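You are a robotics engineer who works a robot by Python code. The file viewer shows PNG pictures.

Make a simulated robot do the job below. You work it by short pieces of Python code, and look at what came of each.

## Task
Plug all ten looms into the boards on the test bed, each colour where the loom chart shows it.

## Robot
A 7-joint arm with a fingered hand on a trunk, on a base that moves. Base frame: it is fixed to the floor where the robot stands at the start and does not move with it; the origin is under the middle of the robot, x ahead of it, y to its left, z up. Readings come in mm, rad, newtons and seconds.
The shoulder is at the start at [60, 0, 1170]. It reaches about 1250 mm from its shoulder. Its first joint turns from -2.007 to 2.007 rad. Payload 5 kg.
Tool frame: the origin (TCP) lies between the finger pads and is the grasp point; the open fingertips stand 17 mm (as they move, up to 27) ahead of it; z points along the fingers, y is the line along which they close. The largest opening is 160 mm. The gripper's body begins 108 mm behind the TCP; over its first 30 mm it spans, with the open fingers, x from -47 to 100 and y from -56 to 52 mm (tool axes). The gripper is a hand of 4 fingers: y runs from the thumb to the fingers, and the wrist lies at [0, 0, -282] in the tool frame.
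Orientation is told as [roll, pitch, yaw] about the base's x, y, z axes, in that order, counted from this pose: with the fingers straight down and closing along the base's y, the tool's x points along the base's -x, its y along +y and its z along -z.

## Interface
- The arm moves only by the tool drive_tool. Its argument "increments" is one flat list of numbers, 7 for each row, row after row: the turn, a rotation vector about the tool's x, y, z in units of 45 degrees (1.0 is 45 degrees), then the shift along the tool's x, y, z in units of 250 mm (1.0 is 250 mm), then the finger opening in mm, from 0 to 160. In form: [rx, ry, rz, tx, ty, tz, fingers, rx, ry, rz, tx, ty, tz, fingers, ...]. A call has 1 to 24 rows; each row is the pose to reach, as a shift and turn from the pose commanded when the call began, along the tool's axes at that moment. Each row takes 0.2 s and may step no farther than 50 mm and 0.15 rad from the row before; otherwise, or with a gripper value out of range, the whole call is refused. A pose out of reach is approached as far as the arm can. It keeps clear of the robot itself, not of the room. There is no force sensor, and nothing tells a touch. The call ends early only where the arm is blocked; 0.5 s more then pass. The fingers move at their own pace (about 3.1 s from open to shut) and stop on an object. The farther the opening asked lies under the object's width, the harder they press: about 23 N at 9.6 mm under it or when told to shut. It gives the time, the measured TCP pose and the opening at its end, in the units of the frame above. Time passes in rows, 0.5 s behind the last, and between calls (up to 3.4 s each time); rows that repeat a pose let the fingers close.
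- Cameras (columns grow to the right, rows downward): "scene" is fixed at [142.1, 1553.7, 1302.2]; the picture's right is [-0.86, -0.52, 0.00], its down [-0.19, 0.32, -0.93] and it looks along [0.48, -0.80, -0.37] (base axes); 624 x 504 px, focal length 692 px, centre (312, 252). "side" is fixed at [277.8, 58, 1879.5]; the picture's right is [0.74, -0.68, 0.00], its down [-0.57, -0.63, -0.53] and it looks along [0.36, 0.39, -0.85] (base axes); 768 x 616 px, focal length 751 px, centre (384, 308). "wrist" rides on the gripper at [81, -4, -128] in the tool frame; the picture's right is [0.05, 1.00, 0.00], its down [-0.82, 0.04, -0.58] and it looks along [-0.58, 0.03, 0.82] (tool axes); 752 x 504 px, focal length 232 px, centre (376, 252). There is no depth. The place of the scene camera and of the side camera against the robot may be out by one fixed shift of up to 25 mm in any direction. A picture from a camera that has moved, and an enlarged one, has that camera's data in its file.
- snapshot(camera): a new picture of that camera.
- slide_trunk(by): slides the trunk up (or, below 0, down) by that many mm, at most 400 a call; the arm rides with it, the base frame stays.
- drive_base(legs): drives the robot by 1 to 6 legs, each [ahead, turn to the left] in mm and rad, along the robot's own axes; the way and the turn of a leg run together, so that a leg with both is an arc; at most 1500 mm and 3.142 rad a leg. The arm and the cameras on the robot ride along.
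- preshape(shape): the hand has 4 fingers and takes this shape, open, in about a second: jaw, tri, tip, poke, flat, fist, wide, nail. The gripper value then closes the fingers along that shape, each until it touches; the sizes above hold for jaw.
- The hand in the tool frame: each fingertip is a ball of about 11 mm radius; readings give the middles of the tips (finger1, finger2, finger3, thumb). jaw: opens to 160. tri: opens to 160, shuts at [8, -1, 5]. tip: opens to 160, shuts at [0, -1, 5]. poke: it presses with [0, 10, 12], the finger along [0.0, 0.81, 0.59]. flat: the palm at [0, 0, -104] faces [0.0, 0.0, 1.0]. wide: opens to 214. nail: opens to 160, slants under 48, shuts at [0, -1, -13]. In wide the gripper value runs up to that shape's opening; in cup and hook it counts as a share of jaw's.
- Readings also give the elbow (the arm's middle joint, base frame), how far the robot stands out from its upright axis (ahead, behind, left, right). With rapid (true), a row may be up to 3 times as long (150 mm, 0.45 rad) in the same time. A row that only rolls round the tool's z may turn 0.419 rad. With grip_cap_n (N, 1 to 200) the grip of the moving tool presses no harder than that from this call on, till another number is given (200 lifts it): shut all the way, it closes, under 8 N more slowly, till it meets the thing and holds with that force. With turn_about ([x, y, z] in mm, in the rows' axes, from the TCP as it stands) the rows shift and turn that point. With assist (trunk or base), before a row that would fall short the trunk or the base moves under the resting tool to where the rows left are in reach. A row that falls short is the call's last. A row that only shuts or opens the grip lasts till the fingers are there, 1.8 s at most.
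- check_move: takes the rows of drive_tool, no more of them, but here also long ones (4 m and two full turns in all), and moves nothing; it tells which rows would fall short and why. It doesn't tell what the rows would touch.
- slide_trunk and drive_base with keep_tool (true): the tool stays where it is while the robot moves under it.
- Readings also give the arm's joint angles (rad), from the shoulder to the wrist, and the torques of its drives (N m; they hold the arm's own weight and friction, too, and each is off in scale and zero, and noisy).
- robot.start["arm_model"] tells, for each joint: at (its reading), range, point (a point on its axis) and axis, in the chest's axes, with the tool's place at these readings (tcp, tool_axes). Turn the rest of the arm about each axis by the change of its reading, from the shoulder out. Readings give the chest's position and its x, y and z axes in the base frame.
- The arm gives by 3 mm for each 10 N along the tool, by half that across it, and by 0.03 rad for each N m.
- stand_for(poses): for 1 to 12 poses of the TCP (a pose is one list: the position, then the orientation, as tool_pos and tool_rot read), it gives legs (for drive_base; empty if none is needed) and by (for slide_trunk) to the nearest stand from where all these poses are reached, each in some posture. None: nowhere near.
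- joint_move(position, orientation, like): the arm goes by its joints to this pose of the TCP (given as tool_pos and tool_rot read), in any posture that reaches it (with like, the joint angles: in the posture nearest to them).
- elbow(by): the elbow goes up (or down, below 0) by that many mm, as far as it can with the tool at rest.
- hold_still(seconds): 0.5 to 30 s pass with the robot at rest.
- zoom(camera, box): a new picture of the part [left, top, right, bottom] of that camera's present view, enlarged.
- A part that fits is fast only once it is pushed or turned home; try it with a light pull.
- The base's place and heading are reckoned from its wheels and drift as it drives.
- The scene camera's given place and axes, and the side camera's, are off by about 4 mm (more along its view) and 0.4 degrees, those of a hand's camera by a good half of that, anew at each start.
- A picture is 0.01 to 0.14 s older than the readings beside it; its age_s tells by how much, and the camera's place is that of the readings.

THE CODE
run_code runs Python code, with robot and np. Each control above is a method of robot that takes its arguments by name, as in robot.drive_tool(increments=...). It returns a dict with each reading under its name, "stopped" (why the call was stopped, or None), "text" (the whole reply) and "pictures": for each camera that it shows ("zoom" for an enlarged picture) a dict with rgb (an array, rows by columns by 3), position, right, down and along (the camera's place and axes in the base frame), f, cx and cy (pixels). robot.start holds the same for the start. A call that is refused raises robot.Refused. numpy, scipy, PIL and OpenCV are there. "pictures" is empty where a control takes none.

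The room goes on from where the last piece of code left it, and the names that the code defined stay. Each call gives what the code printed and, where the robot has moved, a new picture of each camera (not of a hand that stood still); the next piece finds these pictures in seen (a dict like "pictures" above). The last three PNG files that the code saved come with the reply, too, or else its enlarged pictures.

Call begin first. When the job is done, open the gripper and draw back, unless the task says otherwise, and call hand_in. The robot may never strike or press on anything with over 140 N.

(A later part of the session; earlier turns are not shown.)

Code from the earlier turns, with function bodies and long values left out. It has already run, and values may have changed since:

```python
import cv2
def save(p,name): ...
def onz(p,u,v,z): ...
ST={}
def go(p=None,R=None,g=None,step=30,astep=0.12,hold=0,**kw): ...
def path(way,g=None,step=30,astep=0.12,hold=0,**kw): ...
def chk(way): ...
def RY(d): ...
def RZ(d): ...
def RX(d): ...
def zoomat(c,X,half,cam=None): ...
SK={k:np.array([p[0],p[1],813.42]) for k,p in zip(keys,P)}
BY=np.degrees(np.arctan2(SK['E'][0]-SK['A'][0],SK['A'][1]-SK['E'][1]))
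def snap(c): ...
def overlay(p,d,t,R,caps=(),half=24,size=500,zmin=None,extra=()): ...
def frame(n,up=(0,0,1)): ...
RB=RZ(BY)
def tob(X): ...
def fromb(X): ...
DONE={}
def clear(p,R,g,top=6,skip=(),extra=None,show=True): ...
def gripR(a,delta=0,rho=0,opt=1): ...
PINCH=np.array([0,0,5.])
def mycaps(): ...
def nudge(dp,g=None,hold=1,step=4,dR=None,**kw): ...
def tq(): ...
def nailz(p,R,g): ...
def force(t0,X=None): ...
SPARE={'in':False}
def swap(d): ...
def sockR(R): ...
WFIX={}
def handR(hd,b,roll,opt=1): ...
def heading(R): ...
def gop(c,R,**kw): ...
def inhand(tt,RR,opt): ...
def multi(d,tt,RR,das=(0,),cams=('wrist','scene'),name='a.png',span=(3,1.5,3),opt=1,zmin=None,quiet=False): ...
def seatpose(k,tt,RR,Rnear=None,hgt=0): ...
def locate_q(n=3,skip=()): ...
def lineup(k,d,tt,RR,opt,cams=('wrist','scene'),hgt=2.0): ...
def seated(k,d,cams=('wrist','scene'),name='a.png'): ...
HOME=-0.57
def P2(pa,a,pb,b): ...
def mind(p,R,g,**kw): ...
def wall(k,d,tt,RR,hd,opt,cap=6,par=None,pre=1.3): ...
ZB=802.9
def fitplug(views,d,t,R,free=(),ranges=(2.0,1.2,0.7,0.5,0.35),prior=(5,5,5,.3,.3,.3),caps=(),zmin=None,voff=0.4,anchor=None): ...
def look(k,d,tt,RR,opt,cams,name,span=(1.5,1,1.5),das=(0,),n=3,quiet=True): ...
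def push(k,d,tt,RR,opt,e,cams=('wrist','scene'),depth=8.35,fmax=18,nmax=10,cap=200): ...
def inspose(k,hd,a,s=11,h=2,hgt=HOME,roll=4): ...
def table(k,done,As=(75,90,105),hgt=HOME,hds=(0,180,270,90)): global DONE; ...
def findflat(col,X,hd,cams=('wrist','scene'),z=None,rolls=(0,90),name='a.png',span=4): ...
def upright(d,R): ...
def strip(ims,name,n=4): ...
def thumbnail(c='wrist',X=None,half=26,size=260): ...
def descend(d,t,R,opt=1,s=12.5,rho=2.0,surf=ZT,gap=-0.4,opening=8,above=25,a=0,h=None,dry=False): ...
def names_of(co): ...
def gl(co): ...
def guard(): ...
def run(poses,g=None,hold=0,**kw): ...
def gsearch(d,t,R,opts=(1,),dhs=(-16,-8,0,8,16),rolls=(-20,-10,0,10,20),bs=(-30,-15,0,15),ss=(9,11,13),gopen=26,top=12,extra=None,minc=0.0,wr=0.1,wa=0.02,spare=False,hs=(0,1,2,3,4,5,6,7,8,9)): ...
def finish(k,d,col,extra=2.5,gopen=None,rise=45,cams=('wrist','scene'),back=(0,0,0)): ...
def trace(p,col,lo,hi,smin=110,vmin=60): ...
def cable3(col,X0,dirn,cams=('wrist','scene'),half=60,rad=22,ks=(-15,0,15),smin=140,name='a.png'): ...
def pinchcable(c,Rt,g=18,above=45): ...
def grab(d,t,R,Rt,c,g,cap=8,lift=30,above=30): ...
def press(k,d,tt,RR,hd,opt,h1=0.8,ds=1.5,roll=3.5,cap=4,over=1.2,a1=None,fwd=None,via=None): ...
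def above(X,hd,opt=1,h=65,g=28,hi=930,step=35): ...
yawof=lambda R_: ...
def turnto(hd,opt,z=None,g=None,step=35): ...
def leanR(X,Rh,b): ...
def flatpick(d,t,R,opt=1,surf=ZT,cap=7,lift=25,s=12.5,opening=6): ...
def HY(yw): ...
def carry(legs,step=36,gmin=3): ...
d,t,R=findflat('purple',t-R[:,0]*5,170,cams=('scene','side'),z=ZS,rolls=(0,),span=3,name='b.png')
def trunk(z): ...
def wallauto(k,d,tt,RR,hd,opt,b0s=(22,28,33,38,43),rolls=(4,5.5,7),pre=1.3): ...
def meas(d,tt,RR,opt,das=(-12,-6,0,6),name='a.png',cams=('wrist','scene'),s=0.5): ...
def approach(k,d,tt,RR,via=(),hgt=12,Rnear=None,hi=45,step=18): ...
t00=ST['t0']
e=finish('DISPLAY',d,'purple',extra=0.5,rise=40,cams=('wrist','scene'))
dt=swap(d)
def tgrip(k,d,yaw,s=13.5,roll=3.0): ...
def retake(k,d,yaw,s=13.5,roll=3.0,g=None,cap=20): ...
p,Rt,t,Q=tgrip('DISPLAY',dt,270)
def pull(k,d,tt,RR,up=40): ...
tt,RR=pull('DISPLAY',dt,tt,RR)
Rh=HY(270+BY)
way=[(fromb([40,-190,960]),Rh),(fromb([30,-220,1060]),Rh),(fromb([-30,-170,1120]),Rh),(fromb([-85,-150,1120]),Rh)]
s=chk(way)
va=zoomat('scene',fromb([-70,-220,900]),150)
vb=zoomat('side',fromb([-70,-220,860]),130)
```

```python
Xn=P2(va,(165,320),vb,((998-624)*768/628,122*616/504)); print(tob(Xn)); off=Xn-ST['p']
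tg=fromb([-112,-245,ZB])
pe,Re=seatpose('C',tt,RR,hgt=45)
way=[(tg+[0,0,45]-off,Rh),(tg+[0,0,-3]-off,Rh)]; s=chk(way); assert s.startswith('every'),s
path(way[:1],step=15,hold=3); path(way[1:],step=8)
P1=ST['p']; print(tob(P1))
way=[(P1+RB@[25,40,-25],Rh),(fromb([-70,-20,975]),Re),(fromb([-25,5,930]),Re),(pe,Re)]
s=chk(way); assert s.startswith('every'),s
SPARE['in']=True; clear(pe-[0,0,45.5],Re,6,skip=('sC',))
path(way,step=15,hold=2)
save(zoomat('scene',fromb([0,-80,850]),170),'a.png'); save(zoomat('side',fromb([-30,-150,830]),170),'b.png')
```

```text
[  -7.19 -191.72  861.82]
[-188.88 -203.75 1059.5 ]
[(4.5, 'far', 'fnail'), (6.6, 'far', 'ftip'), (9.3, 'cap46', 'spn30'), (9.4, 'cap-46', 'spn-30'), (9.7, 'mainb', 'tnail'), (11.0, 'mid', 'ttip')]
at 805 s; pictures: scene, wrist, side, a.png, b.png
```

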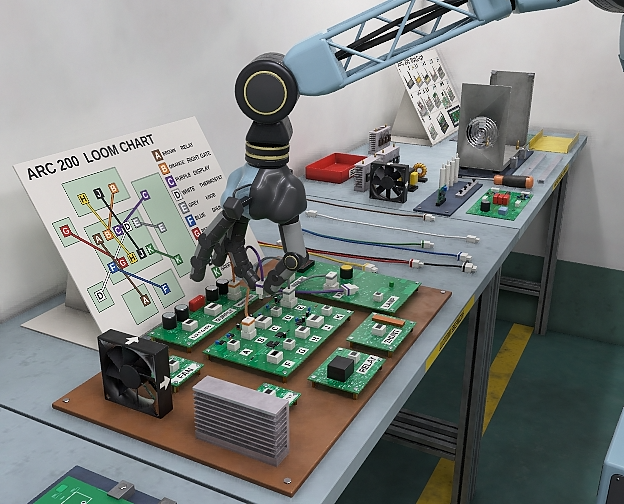

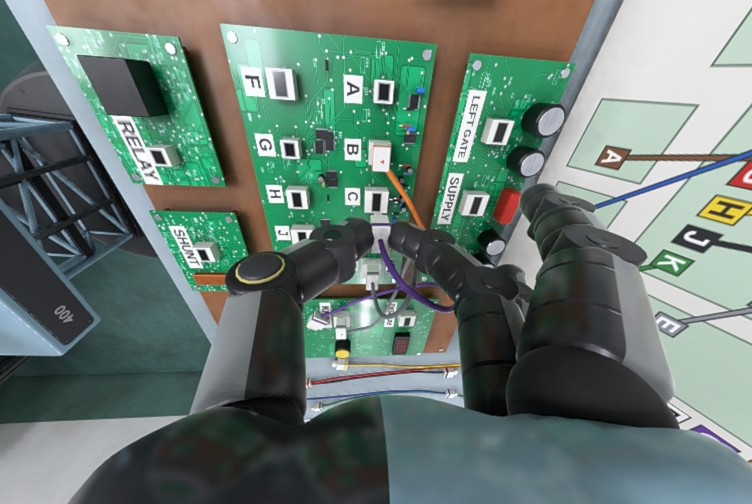

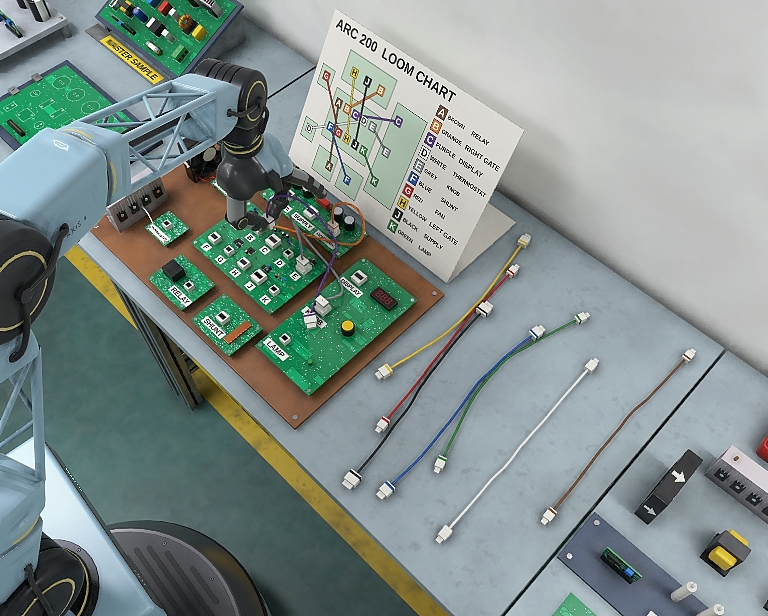

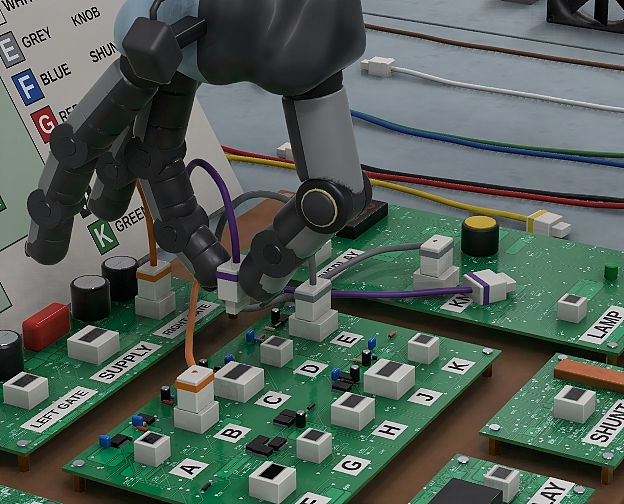

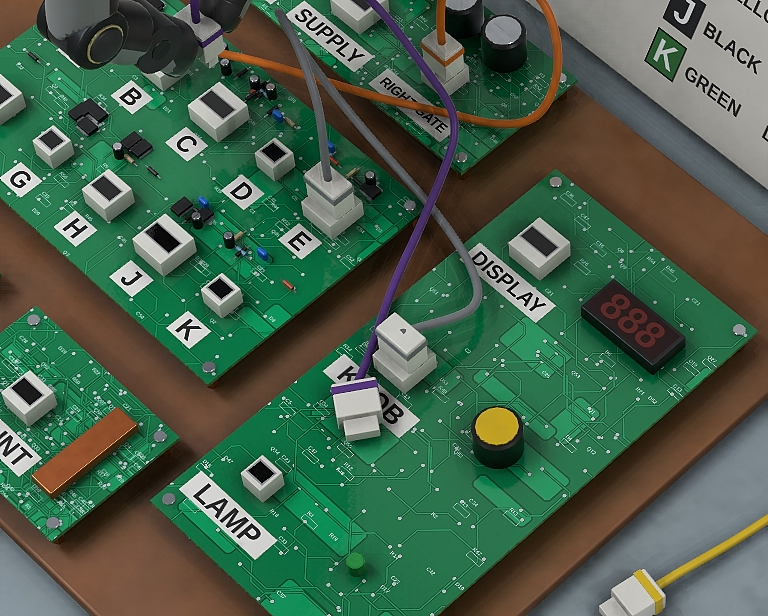

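```python
pe,Re=seatpose('C',tt,RR,hgt=11.5)
go(pe,Re,step=8,hold=1,grip_cap_n=200)
tt,RR,e=lineup('C',dt,tt,RR,1)
tt,RR,e=push('C',dt,tt,RR,1,e)
```

```text
nose [-1.8  -0.45  3.82] turn [0.2 1.7 0.1] [0.8, 0.87] a 90 s 13.3 h -0.5 g 6.0 fix 3
nose [-0.71  1.05  2.15] turn [ 0.1  0.3 -0.3] [0.8, 0.88] a 90 s 13.0 h -0.4 g 6.0 fix 3
nose [ 0.42 -0.07  1.65] turn [ 0.1  0.1 -0.2] [0.77, 0.81] a 90 s 13.5 h -0.6 g 6.0 fix 3
nose [ 0.45 -0.17  1.72] turn [ 0.2  0.2 -0.2] [0.78, 0.82] a 90 s 13.4 h -0.6 g 6.0 fix 3
nose [-0.67 -0.41  2.77] turn [ 0.   0.2 -0. ] [0.85, 0.87] a 90 s 13.2 h -0.5 g 6.0 fix 3
nose [-0.12 -0.16 -0.08] turn [ 0.2 -0.2 -0.1] [0.82, 0.75] a 90 s 13.3 h -0.5 g 6.0 fix 3
    F [0. 0. 1.] cmd 3.0
nose [-0.21  0.05 -1.3 ] turn [-0.2  0.   0. ] [0.77, 0.77] a 90 s 13.1 h -0.5 g 6.2 fix 3
    F [ 0. -0.  4.] cmd 5.2
nose [ 0.02 -0.08 -2.61] turn [ 0.5  0.2 -0.1] [0.79, 0.8] a 90 s 13.1 h -0.6 g 6.5 fix 3
    F [-0.  1.  5.] cmd 7.4
nose [ 0.03  0.07 -3.93] turn [-0.2 -0.1  0.2] [0.75, 0.71] a 90 s 12.8 h -0.6 g 6.6 fix 3
    F [0. 1. 9.] cmd 10.4
nose [-0.04  0.27 -6.12] turn [-0.2  0.7  0.1] [0.74, 0.71] a 90 s 12.1 h -0.2 g 6.5 fix 3
    F [-1.  0.  7.] cmd 13.4
nose [-0.15  0.42 -8.57] turn [ 0.7  1.  -0.2] [0.75, 0.86] a 91 s 12.5 h -0.5 g 6.8 fix 3
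    F [-1.  1. 11.] cmd 16.4
at 814 s; pictures: scene, wrist, side, a.png, b.png
```

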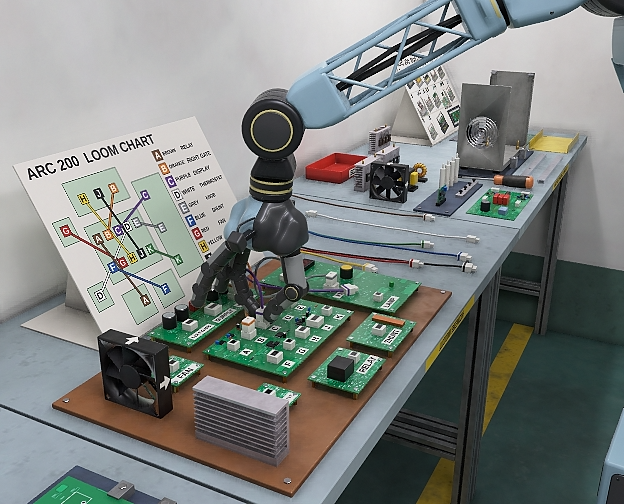

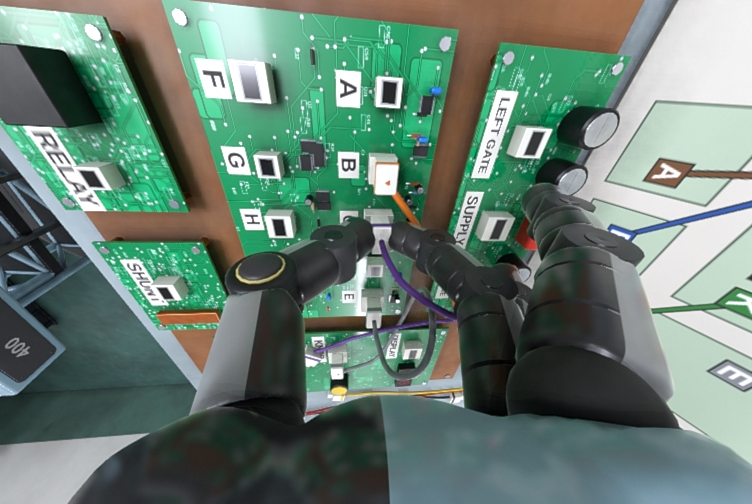

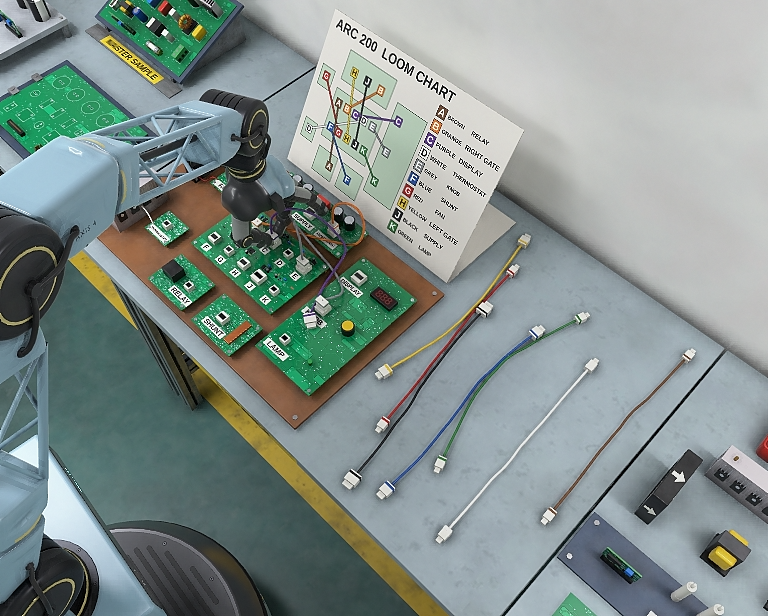

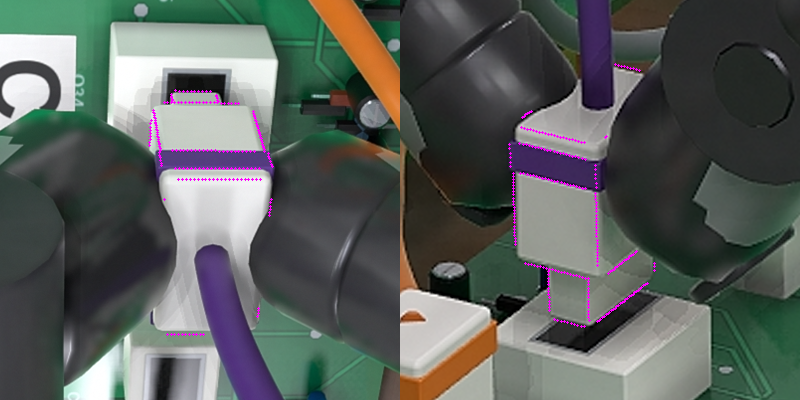

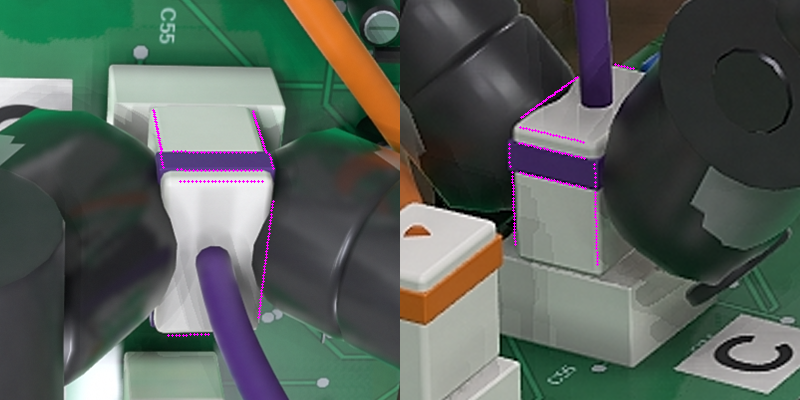

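```python
SPARE['in']=False; m=clear(ST['p'],ST['R'],dt['W']+7,skip=('sC',),top=3); assert m[0][0]>0
e=finish('C',dt,'purple',extra=1.5,rise=50)
nudge([0,0,70],step=12,hold=1)
Xs=onz(snap('side'),310,321,810); print(tob(Xs))
above(Xs,225,1,h=70,hi=945,step=25); locate_q()
V=[zoomat(c_,Xs,30) for c_ in('wrist','scene','side')]
save(np.hstack([cv2.resize(v['rgb'],(500,400)) for v in V]),'b.png')
```

```text
[(3.0, 'far', 'fnail'), (5.2, 'far', 'ftip'), (5.5, 'mid', 'ttip')]
press [-1.  1. 13.] unload [-1.  2.  7.]
C shoulder [ 0.33  0.05 -0.54] turn [ 0.2 -0.5  0.5] [0.72, 0.91]
[ -67.27 -169.05  810.  ]
at 824 s; pictures: scene, wrist, side, a.png, b.png
```

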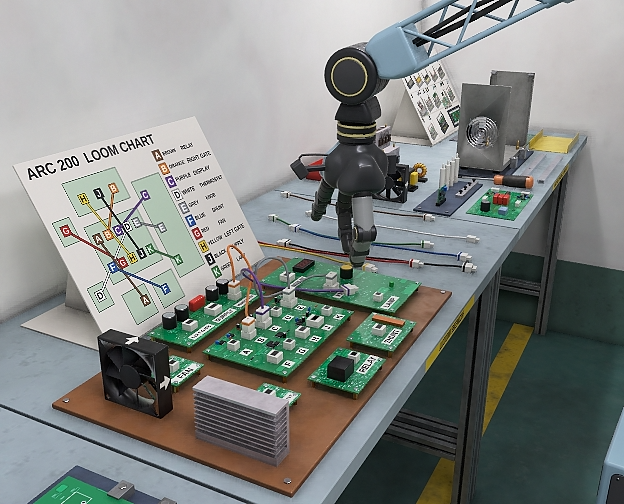

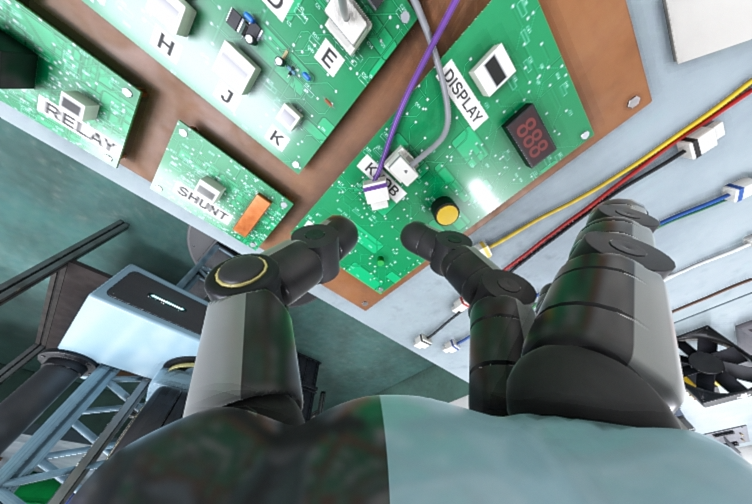

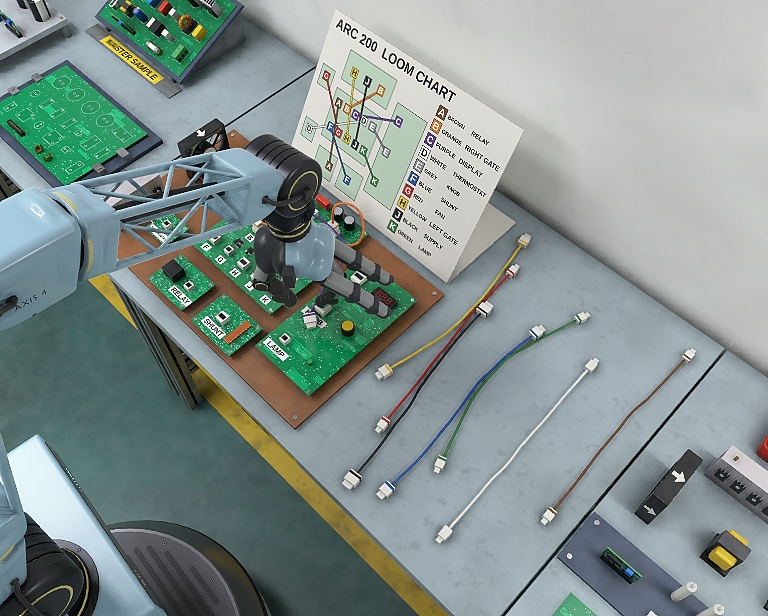

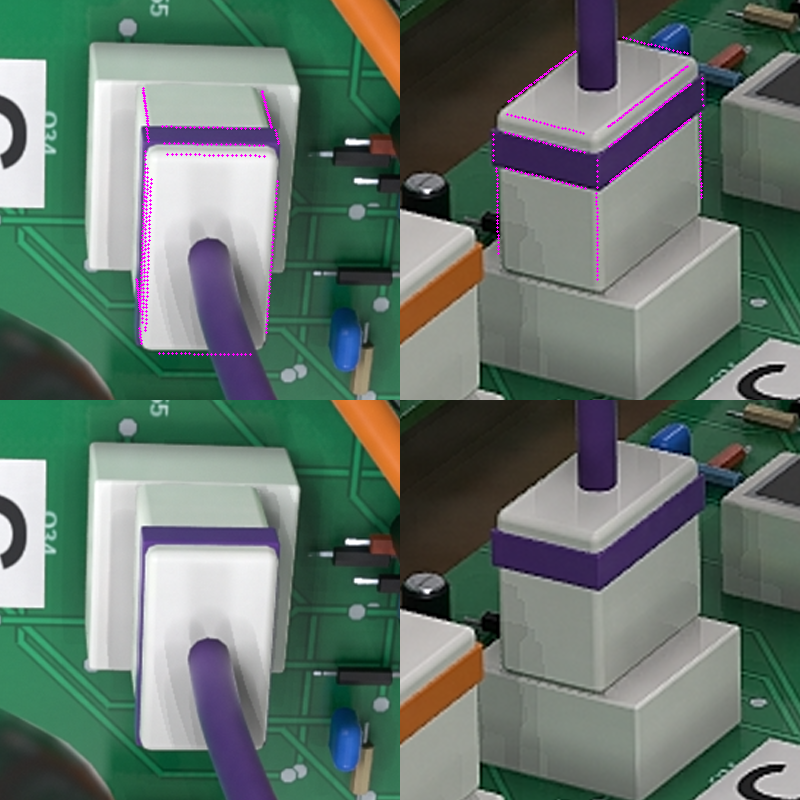

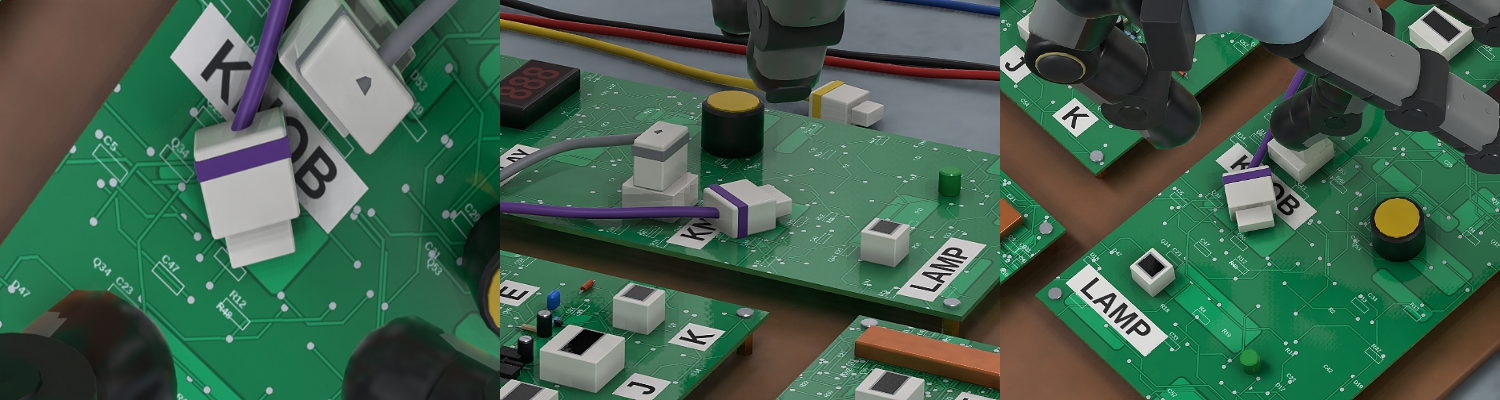

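```python
d,t,R=findflat('purple',Xs,238,cams=('wrist','scene','side'),z=ZB,rolls=(0,),span=4)
o=gsearch(d,t,R,opts=(1,2),rolls=(0,2),dhs=(-16,-8,0),bs=(0,),ss=(8,10,12),gopen=25,hs=(7.6,8.2),minc=-0.5,top=8,wa=0.0)
```

```text
[625.35 627.82 808.21] bed [ -69.2  -173.07  808.21] heading -119 slant -0 roll 0 W 20.15 [0.98, 0.91, 0.95]
(10.25, 1, -16, 0, 0, 8, 7.6, 'mis 16 a -0', (-0.4, 'dispb', 'fnail'), (-0.4, 'dispb', 'fnail'))
(10.85, 2, -16, 0, 0, 8, 8.2, 'mis 16 a -0', (0.1, 'sKNOB', 'ttip'), (-0.5, 'sKNOB', 'ttip'))
at 824 s; pictures: a.png
```

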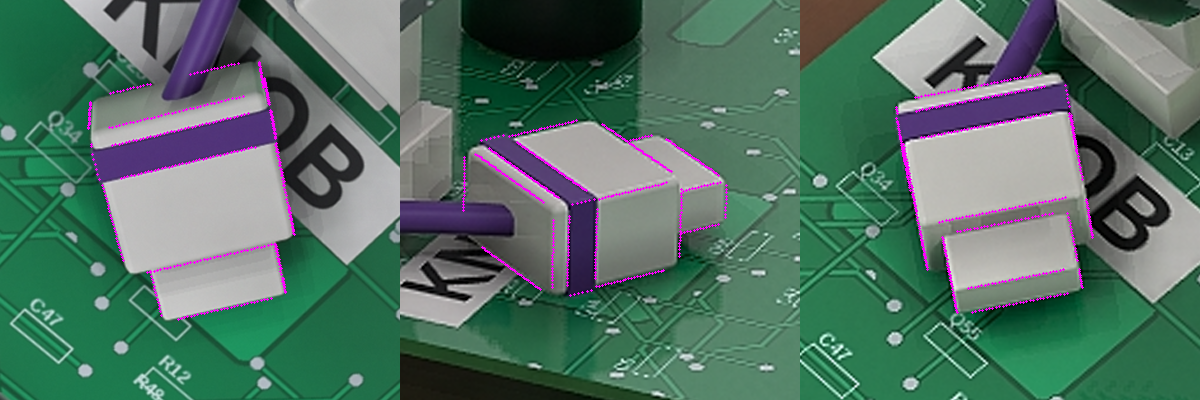

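```python
Rt=handR(heading(R)-20,0,1,1); c=t-R[:,0]*5+[0,0,9.3]; SPARE['in']=False; m=clear(c-Rt@PINCH,Rt,28); assert m[0][0]>0
gop(c+[0,0,25],Rt,g=28,step=15,hold=1); locate_q(); w=snap('wrist'); ow=w['tp']-ST['p']
gop(c-ow,Rt,step=5,hold=0)
Rn=handR(205,0,1,1); gop(c-ow+RB@[-17,6,0],Rn,step=2.5,astep=0.04,hold=0)
nudge(RB@[1,-2,0],hold=0); nudge([0,0,45],step=10,hold=1); locate_q()
d,t,R=findflat('purple',t-R[:,0]*5+RB@[-9,3,0],218,cams=('wrist','scene'),z=ZB,rolls=(0,),span=7)
descend(d,t,R,opt=1,surf=ZB,opening=6,dry=True)
```

```text
[(0.9, 'dispb', 'tnail'), (1.7, 'dispb', 'fnail'), (3.5, 'dispb', 'ttip'), (3.8, 'dispb', 'ftip'), (4.9, 'knob', 'fj'), (5.6, 'knob', 'fmid')]
[621.47 632.81 808.16] bed [ -72.75 -167.84  808.16] heading -133 slant 0 roll 0 W 20.15 [0.93, 0.93]
h 8.7 [(-4.4, 'sKNOB', 'ftip'), (-3.2, 'pKNOB', 'ftip'), (-0.3, 'dispb', 'tnail'), (0.0, 'sKNOB', 'fnail')]
at 830 s; pictures: scene, wrist, side, a.png
```

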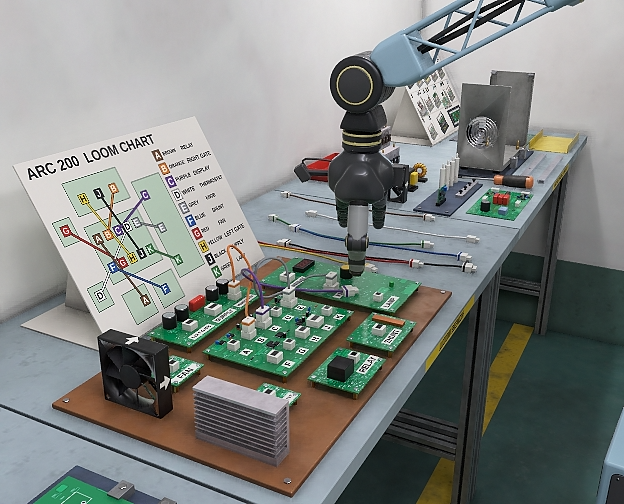

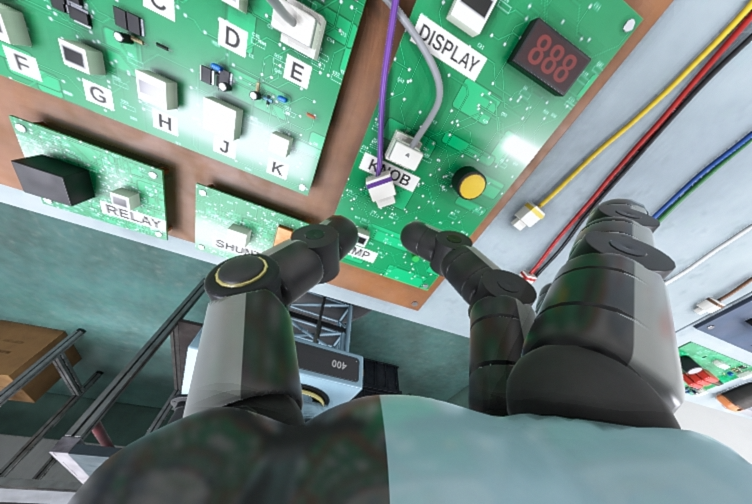

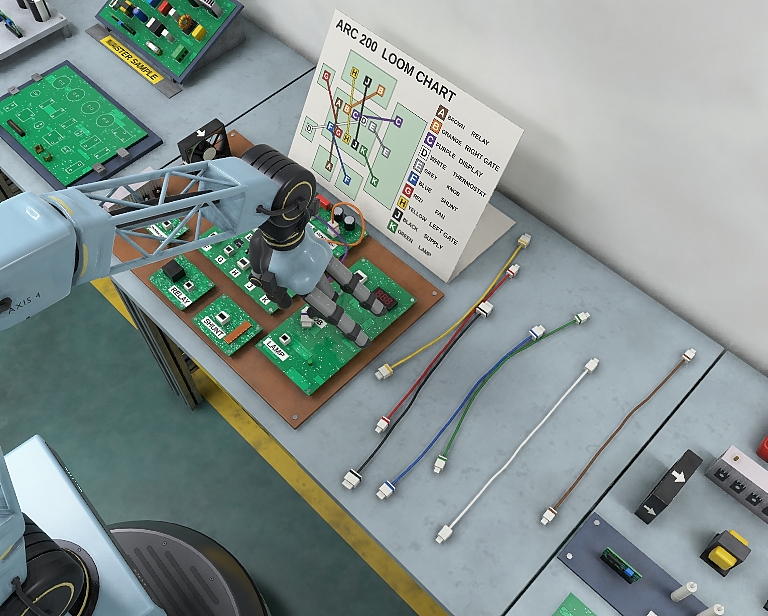

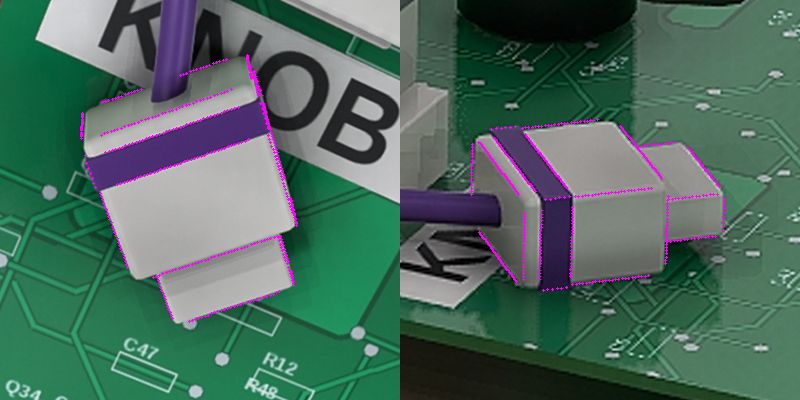

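```python
o=gsearch(d,t,R,opts=(1,2),rolls=(0,1),dhs=(-9,-6,-3,0),bs=(0,),ss=(8,9,10,11),gopen=25,hs=(7.6,8.0),minc=-0.5,top=8,wa=0.0,wr=0.2)
```

```text
(9.25, 1, -3, 0, 0, 8, 7.6, 'mis 3 a 0', (-0.4, 'dispb', 'fnail'), (-0.4, 'dispb', 'fnail'))
(9.55, 1, -6, 0, 0, 9, 7.6, 'mis 6 a 0', (-0.4, 'dispb', 'fnail'), (-0.4, 'dispb', 'fnail'))
(9.67, 1, -3, 1, 0, 8, 8.0, 'mis 3 a 0', (-0.4, 'dispb', 'tnail'), (-0.4, 'dispb', 'tnail'))
(9.85, 1, -9, 0, 0, 10, 7.6, 'mis 9 a 0', (-0.4, 'dispb', 'fnail'), (-0.4, 'dispb', 'fnail'))
(9.85, 1, -6, 0, 0, 8, 7.6, 'mis 6 a 0', (-0.4, 'dispb', 'fnail'), (-0.4, 'dispb', 'fnail'))
(9.85, 2, -6, 0, 0, 8, 7.6, 'mis 6 a 0', (-0.4, 'dispb', 'fnail'), (-3.1, 'shunt', 'sp30'))
(9.96, 1, -9, 1, 0, 11, 8.0, 'mis 9 a 0', (-0.5, 'sKNOB', 'ftip'), (-0.4, 'dispb', 'tnail'))
(9.96, 1, -6, 1, 0, 9, 8.0, 'mis 6 a 0', (-0.4, 'dispb', 'tnail'), (-0.4, 'dispb', 'tnail'))
at 830 s; pictures: none, as the robot has not moved
```

```python
Rt=handR(heading(R)-6,0,0.5,1); c=t-R[:,0]*9.0; c[2]=0; p=c-Rt@PINCH; c[2]=ZB-0.6-nailz(p,Rt,d['W']).min(); print(c[2]-t[2])
tt,RR=grab(d,t,R,Rt,c,25.5,cap=9,lift=30,above=35)
tt,RR=meas(d,tt,RR,1,das=(-10,0,10),s=1.0)
```

```text
7.760185629749344
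camera offset [-0.8   0.65  0.08] [0.98] True
closed 15.9
bed [ -72.12 -167.27  837.82] n [-0.74 -0.67 -0.  ] [0.97, 0.67] a=0.1 pinch [-8.4   0.99  7.08] y [ 0.08  1.   -0.04] g 15.9
at 838 s; pictures: scene, wrist, side, a.png
```

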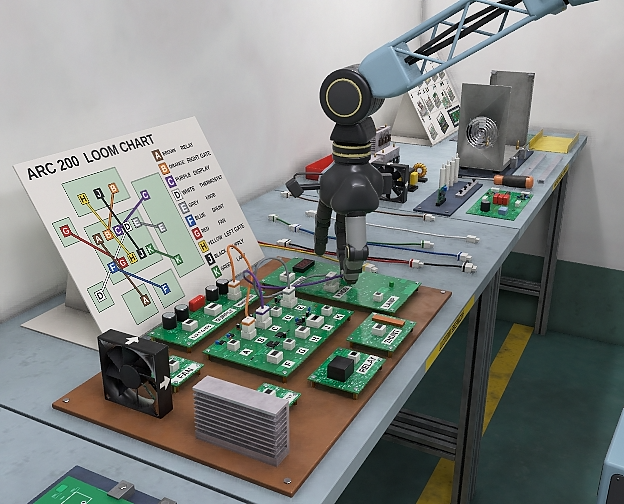

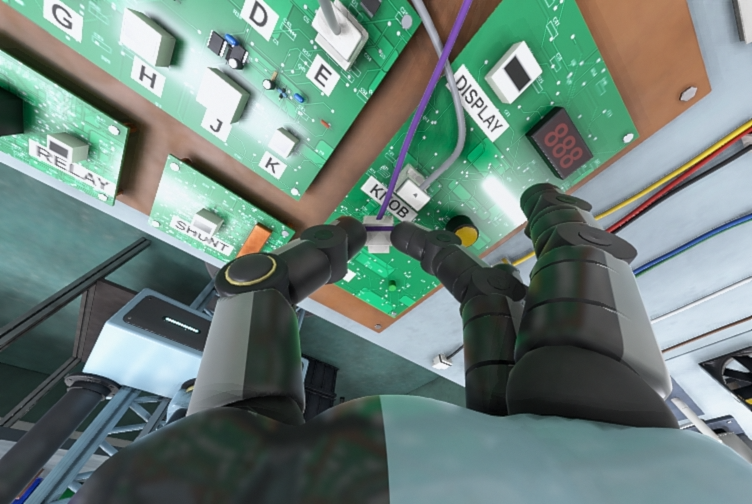

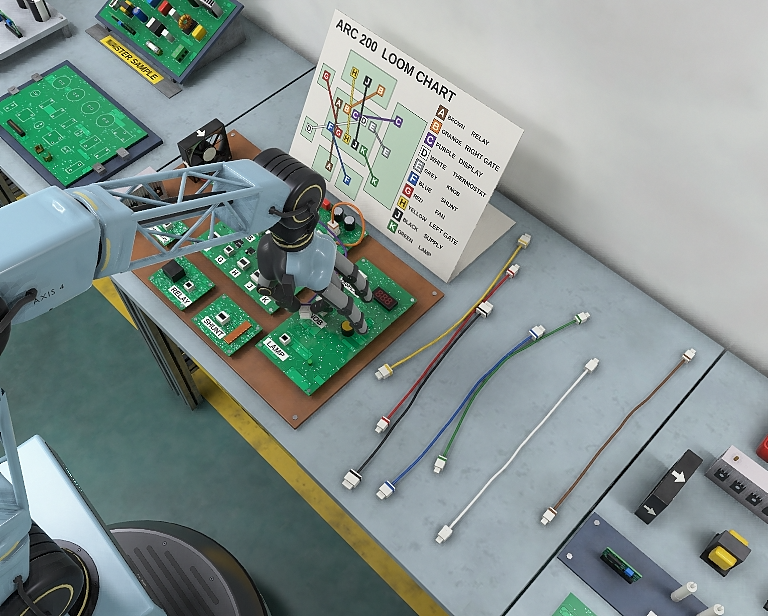

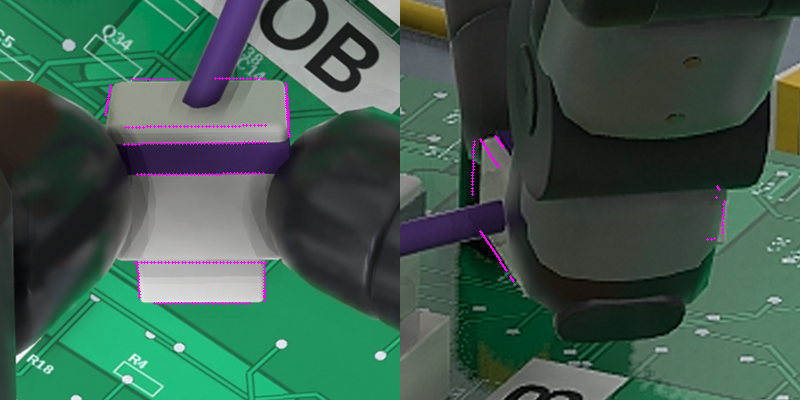

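```python
tt,RR=press('LAMP',d,tt,RR,180+BY,1,ds=4.0,a1=18,h1=0.4,via=[(fromb([-95,-175,860]),HY(200))])
tt,RR=meas(d,tt,RR,1,das=(-16,-8,0,8),s=1.5)
```

```text
h1 0.8 [(0.5, 'dispb', 'tnail'), (3.1, 'dispb', 'sp30'), (3.3, 'dispb', 'fnail')]
g 15.0 h 0.9
bed [-128.37 -166.65  833.81] n [-1.    0.02  0.03] [0.87, 0.89] a=16.0 pinch [-10.35  -1.5   -0.53] y [-0.02  1.    0.07] g 13.5
at 847 s; pictures: scene, wrist, side, a.png
```

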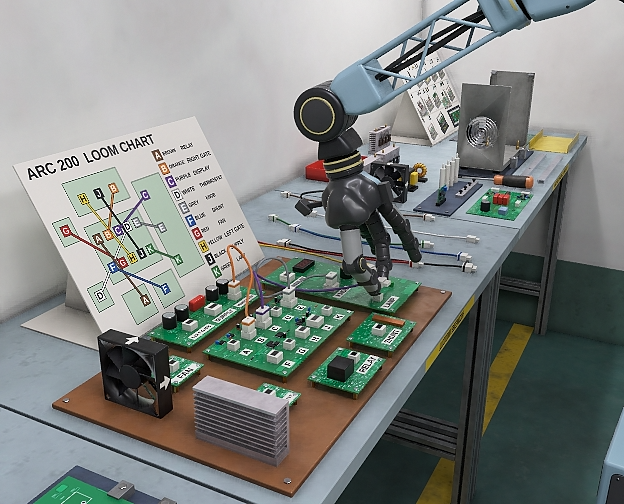

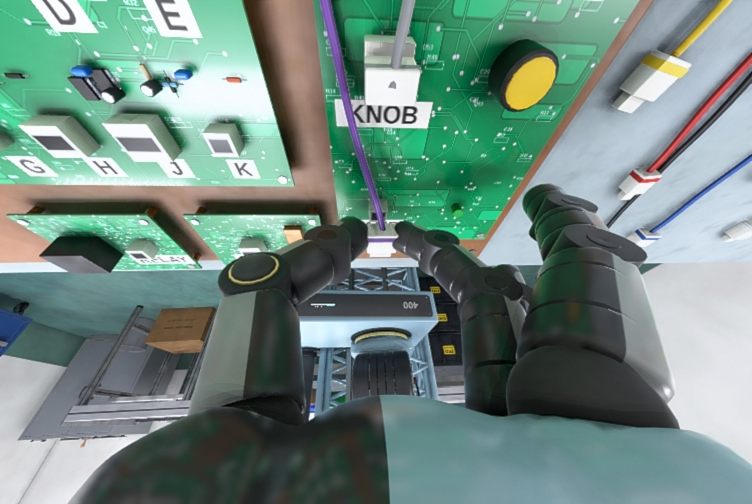

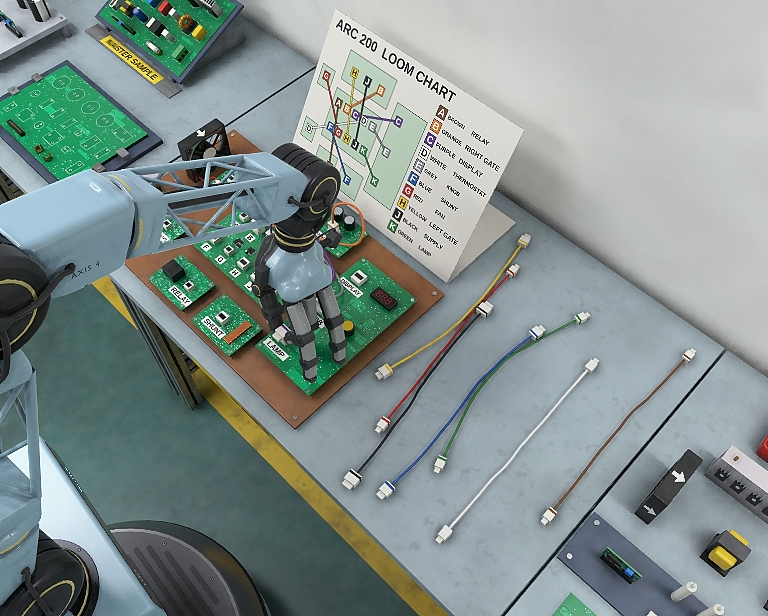

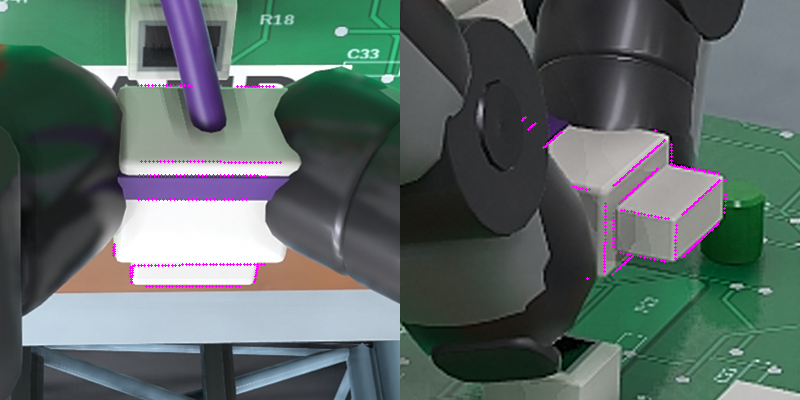

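```python
def show2(d,tt,RR,opt,X,turn=62,name='b.png',das=(-12,-6,0,6)):
    """turn the hand so that the scene camera sees the plug, and measure it"""
    Rk=ST['R'].copy(); go(np.array(X,float),RZ(turn)@Rk,step=15,astep=0.13,hold=2)
    tt,RR=multi(d,tt,RR,das=das,cams=('wrist','scene'),name=name,span=(3,1.5,3.5),opt=opt)
    assert min(ST['fq'])>0.55
    return tt,RR,Rk
def approach(k,d,tt,RR,via=(),hgt=11.5,Rnear=None,hi=40,step=18,cap=15):
    pe,Re=seatpose(k,tt,RR,Rnear=Rnear,hgt=hgt); SPARE['in']=True
    print('seat clear',end=' '); clear(pe-[0,0,hgt+0.5],Re,ST['r']['grip_width'],skip=('s'+k,),top=4)
    way=[(np.array(X_,float),Re if R_ is None else R_) for X_,R_ in via]+[(pe+[0,0,hi],Re),(pe,Re)]
    s=chk(way); assert s.startswith('every'),s
    path(way[:-1],step=step); go(pe,Re,step=8,hold=1,g=0,grip_cap_n=cap)
tt,RR=wallauto('LAMP',d,tt,RR,180+BY,1)
tt,RR,Rk=show2(d,tt,RR,1,fromb([-100,-175,880]))
approach('DISPLAY',d,tt,RR,via=[(fromb([-60,-190,895]),None),(fromb([30,-200,890]),None)],Rnear=Rk)
tt,RR,e=lineup('DISPLAY',d,tt,RR,1,cams=('wrist',))
```

```text
wall (38, 7, 2.8, (2.5, 'dispb', 'tnail'), 2.8, 44)
bed [ -97.72 -171.49  867.14] n [-0.02 -0.07 -1.  ] [0.88, 0.73] a=86.1 pinch [-6.39  1.08  3.8 ] y [-0.06  1.    0.  ] g 12.2
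seat clear [(1.5, 'dispb', 'tnail'), (3.7, 'dispb', 'fnail'), (9.3, 'disp', 'ftip'), (16.2, 'bed', 'tnail')]
nose [-1.03 -0.28  2.67] turn [ 0.  -0.2 -0.2] [0.79] a 86 s 6.4 h 3.8 g 12.3 fix 1
nose [ 1.78 -1.74  3.  ] turn [-0.5 -1.3  0. ] [0.81] a 88 s 6.4 h 3.9 g 12.3 fix 1
nose [1.06 0.38 1.15] turn [ 0.1 -2.   0.1] [0.78] a 89 s 6.5 h 4.0 g 12.3 fix 1
nose [1.24 0.71 2.14] turn [ 0.6 -1.8 -0.1] [0.85] a 91 s 6.7 h 4.1 g 12.3 fix 2
nose [1.34 0.04 2.14] turn [-0.6 -2.5  0.3] [0.82] a 94 s 7.2 h 4.8 g 12.6 fix 1
at 872 s; pictures: scene, wrist, side, b.png, a.png
```

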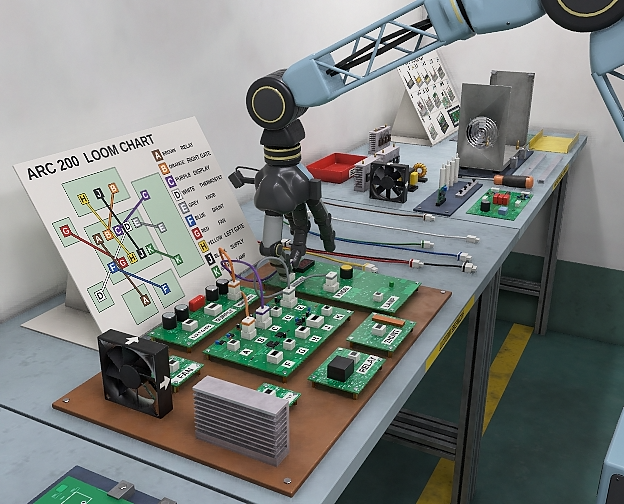

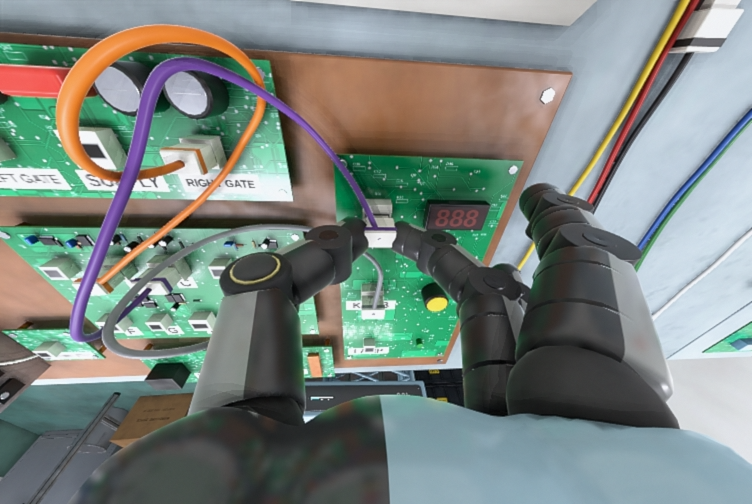

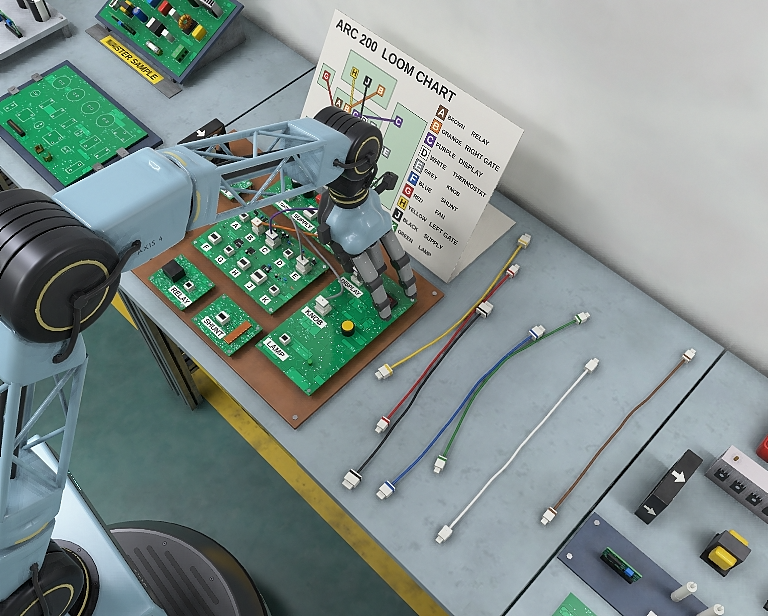

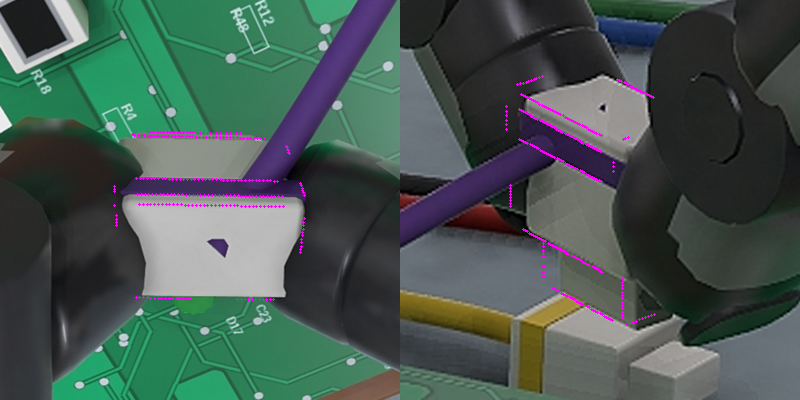

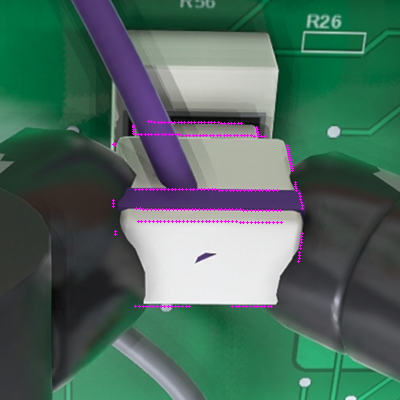

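```python
nudge([0,0,6],step=3,hold=1)
```

```text
at 873 s; pictures: scene, wrist, side
```

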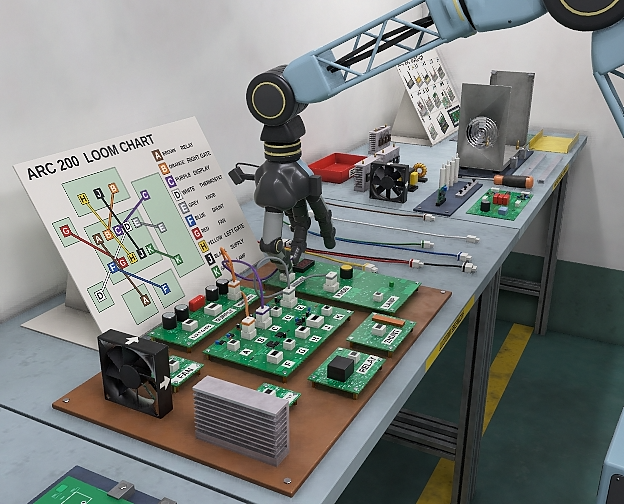

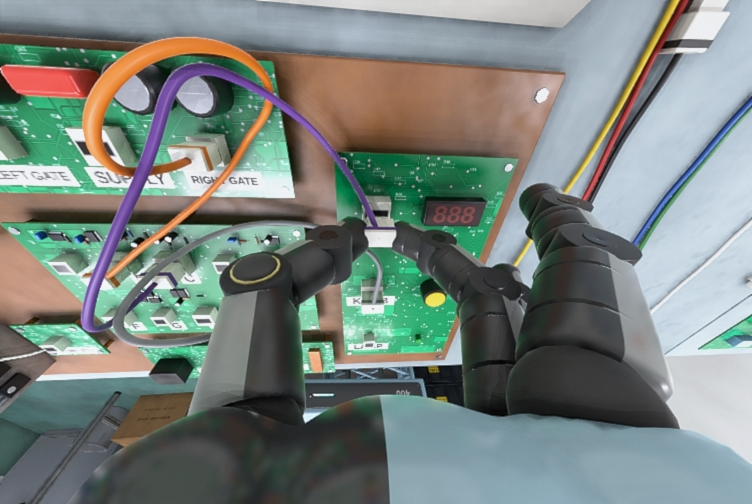

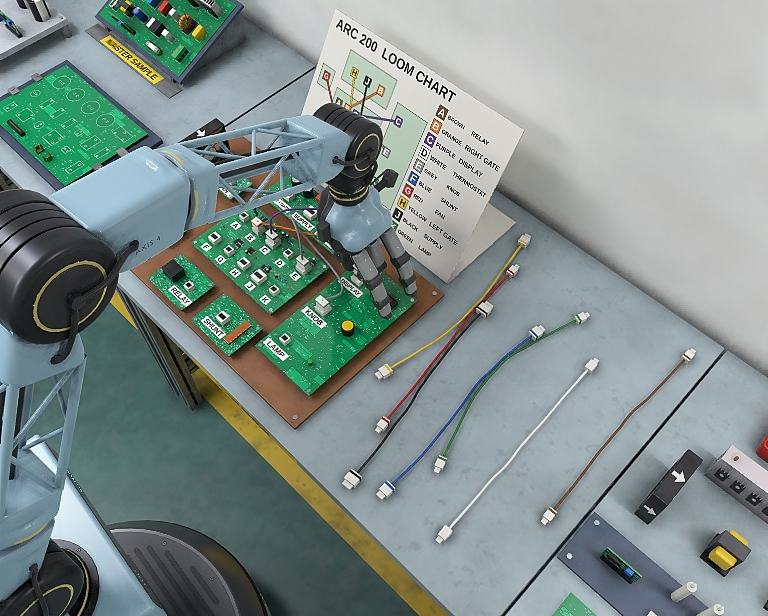

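```python
def deep(d,opt,name='b.png',offs=(-4.5,-3,-1.5,0,1.5,3,4.5),zmin=None):
    """refit the last views from starts along the wrist camera's ray"""
    V=ST['V']; t0_,R0_=ST['plug']; w=V[0]; u=t0_-R0_[:,0]*12-w['position']; u/=np.linalg.norm(u); caps=mycaps(); res=[]
    fx=WFIX.get('t')==ST['r']['time']; vo=[(0.1 if fx else 0.5) if p['name']=='wrist' else 0.1 for p in V]
    for o in offs:
        _,t2,R2,q=fitplug(V,d,t0_+u*o,R0_,ranges=(1.2,0.7,0.4),caps=caps,voff=vo,prior=(2,2,2,.15,.15,.15),zmin=zmin)
        res.append((sum(q),round(float((t2-t0_)@u),1),q,t2,R2,ST['OF'].copy()))
    print([(r[1],r[2]) for r in res]); _,_,q,t,R,OF=max(res,key=lambda r:r[0]); ST['plug']=(t,R); ST['fq']=q; ST['OF']=OF
    save(np.hstack([overlay(p,d,t+of,R,size=400,half=24,caps=caps,zmin=zmin) for p,of in zip(V,OF)]),name)
    tt=w['tR'].T@(t+OF[0]-w['tp']); RR=w['tR'].T@R; a,pin=inhand(tt,RR,opt); print('a %.0f s %.1f h %.1f'%(a,-pin[0],pin[2]),'y',RR[1,:],q); return tt,RR
def show2(d,tt,RR,opt,X,turn=70,name='b.png',das=(-12,-6,0,6)):
    Rk=ST['R'].copy(); go(np.array(X,float),RZ(turn)@Rk,step=15,astep=0.13,hold=2); locate_q()
    multi(d,tt,RR,das=das,cams=('wrist','scene'),name=None,span=(3,1.5,3.5),opt=opt,quiet=True)
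    tt,RR=deep(d,opt,name); assert min(ST['fq'])>0.55
    return tt,RR,Rk
nudge([0,0,22],step=8,hold=0)
tt,RR,Rk=show2(d,tt,RR,1,fromb([25,-200,875]),das=(-6,0,6))
```

```text
[(-2.5, [0.76, 0.28]), (-2.2, [0.73, 0.35]), (-0.0, [0.71, 0.88]), (-0.0, [0.72, 0.88]), (0.0, [0.72, 0.88]), (0.2, [0.7, 0.86]), (4.1, [0.65, 0.31])]
a 91 s 8.9 h 3.6 y [-0.06  1.    0.  ] [0.72, 0.88]
at 877 s; pictures: scene, wrist, side, b.png
```

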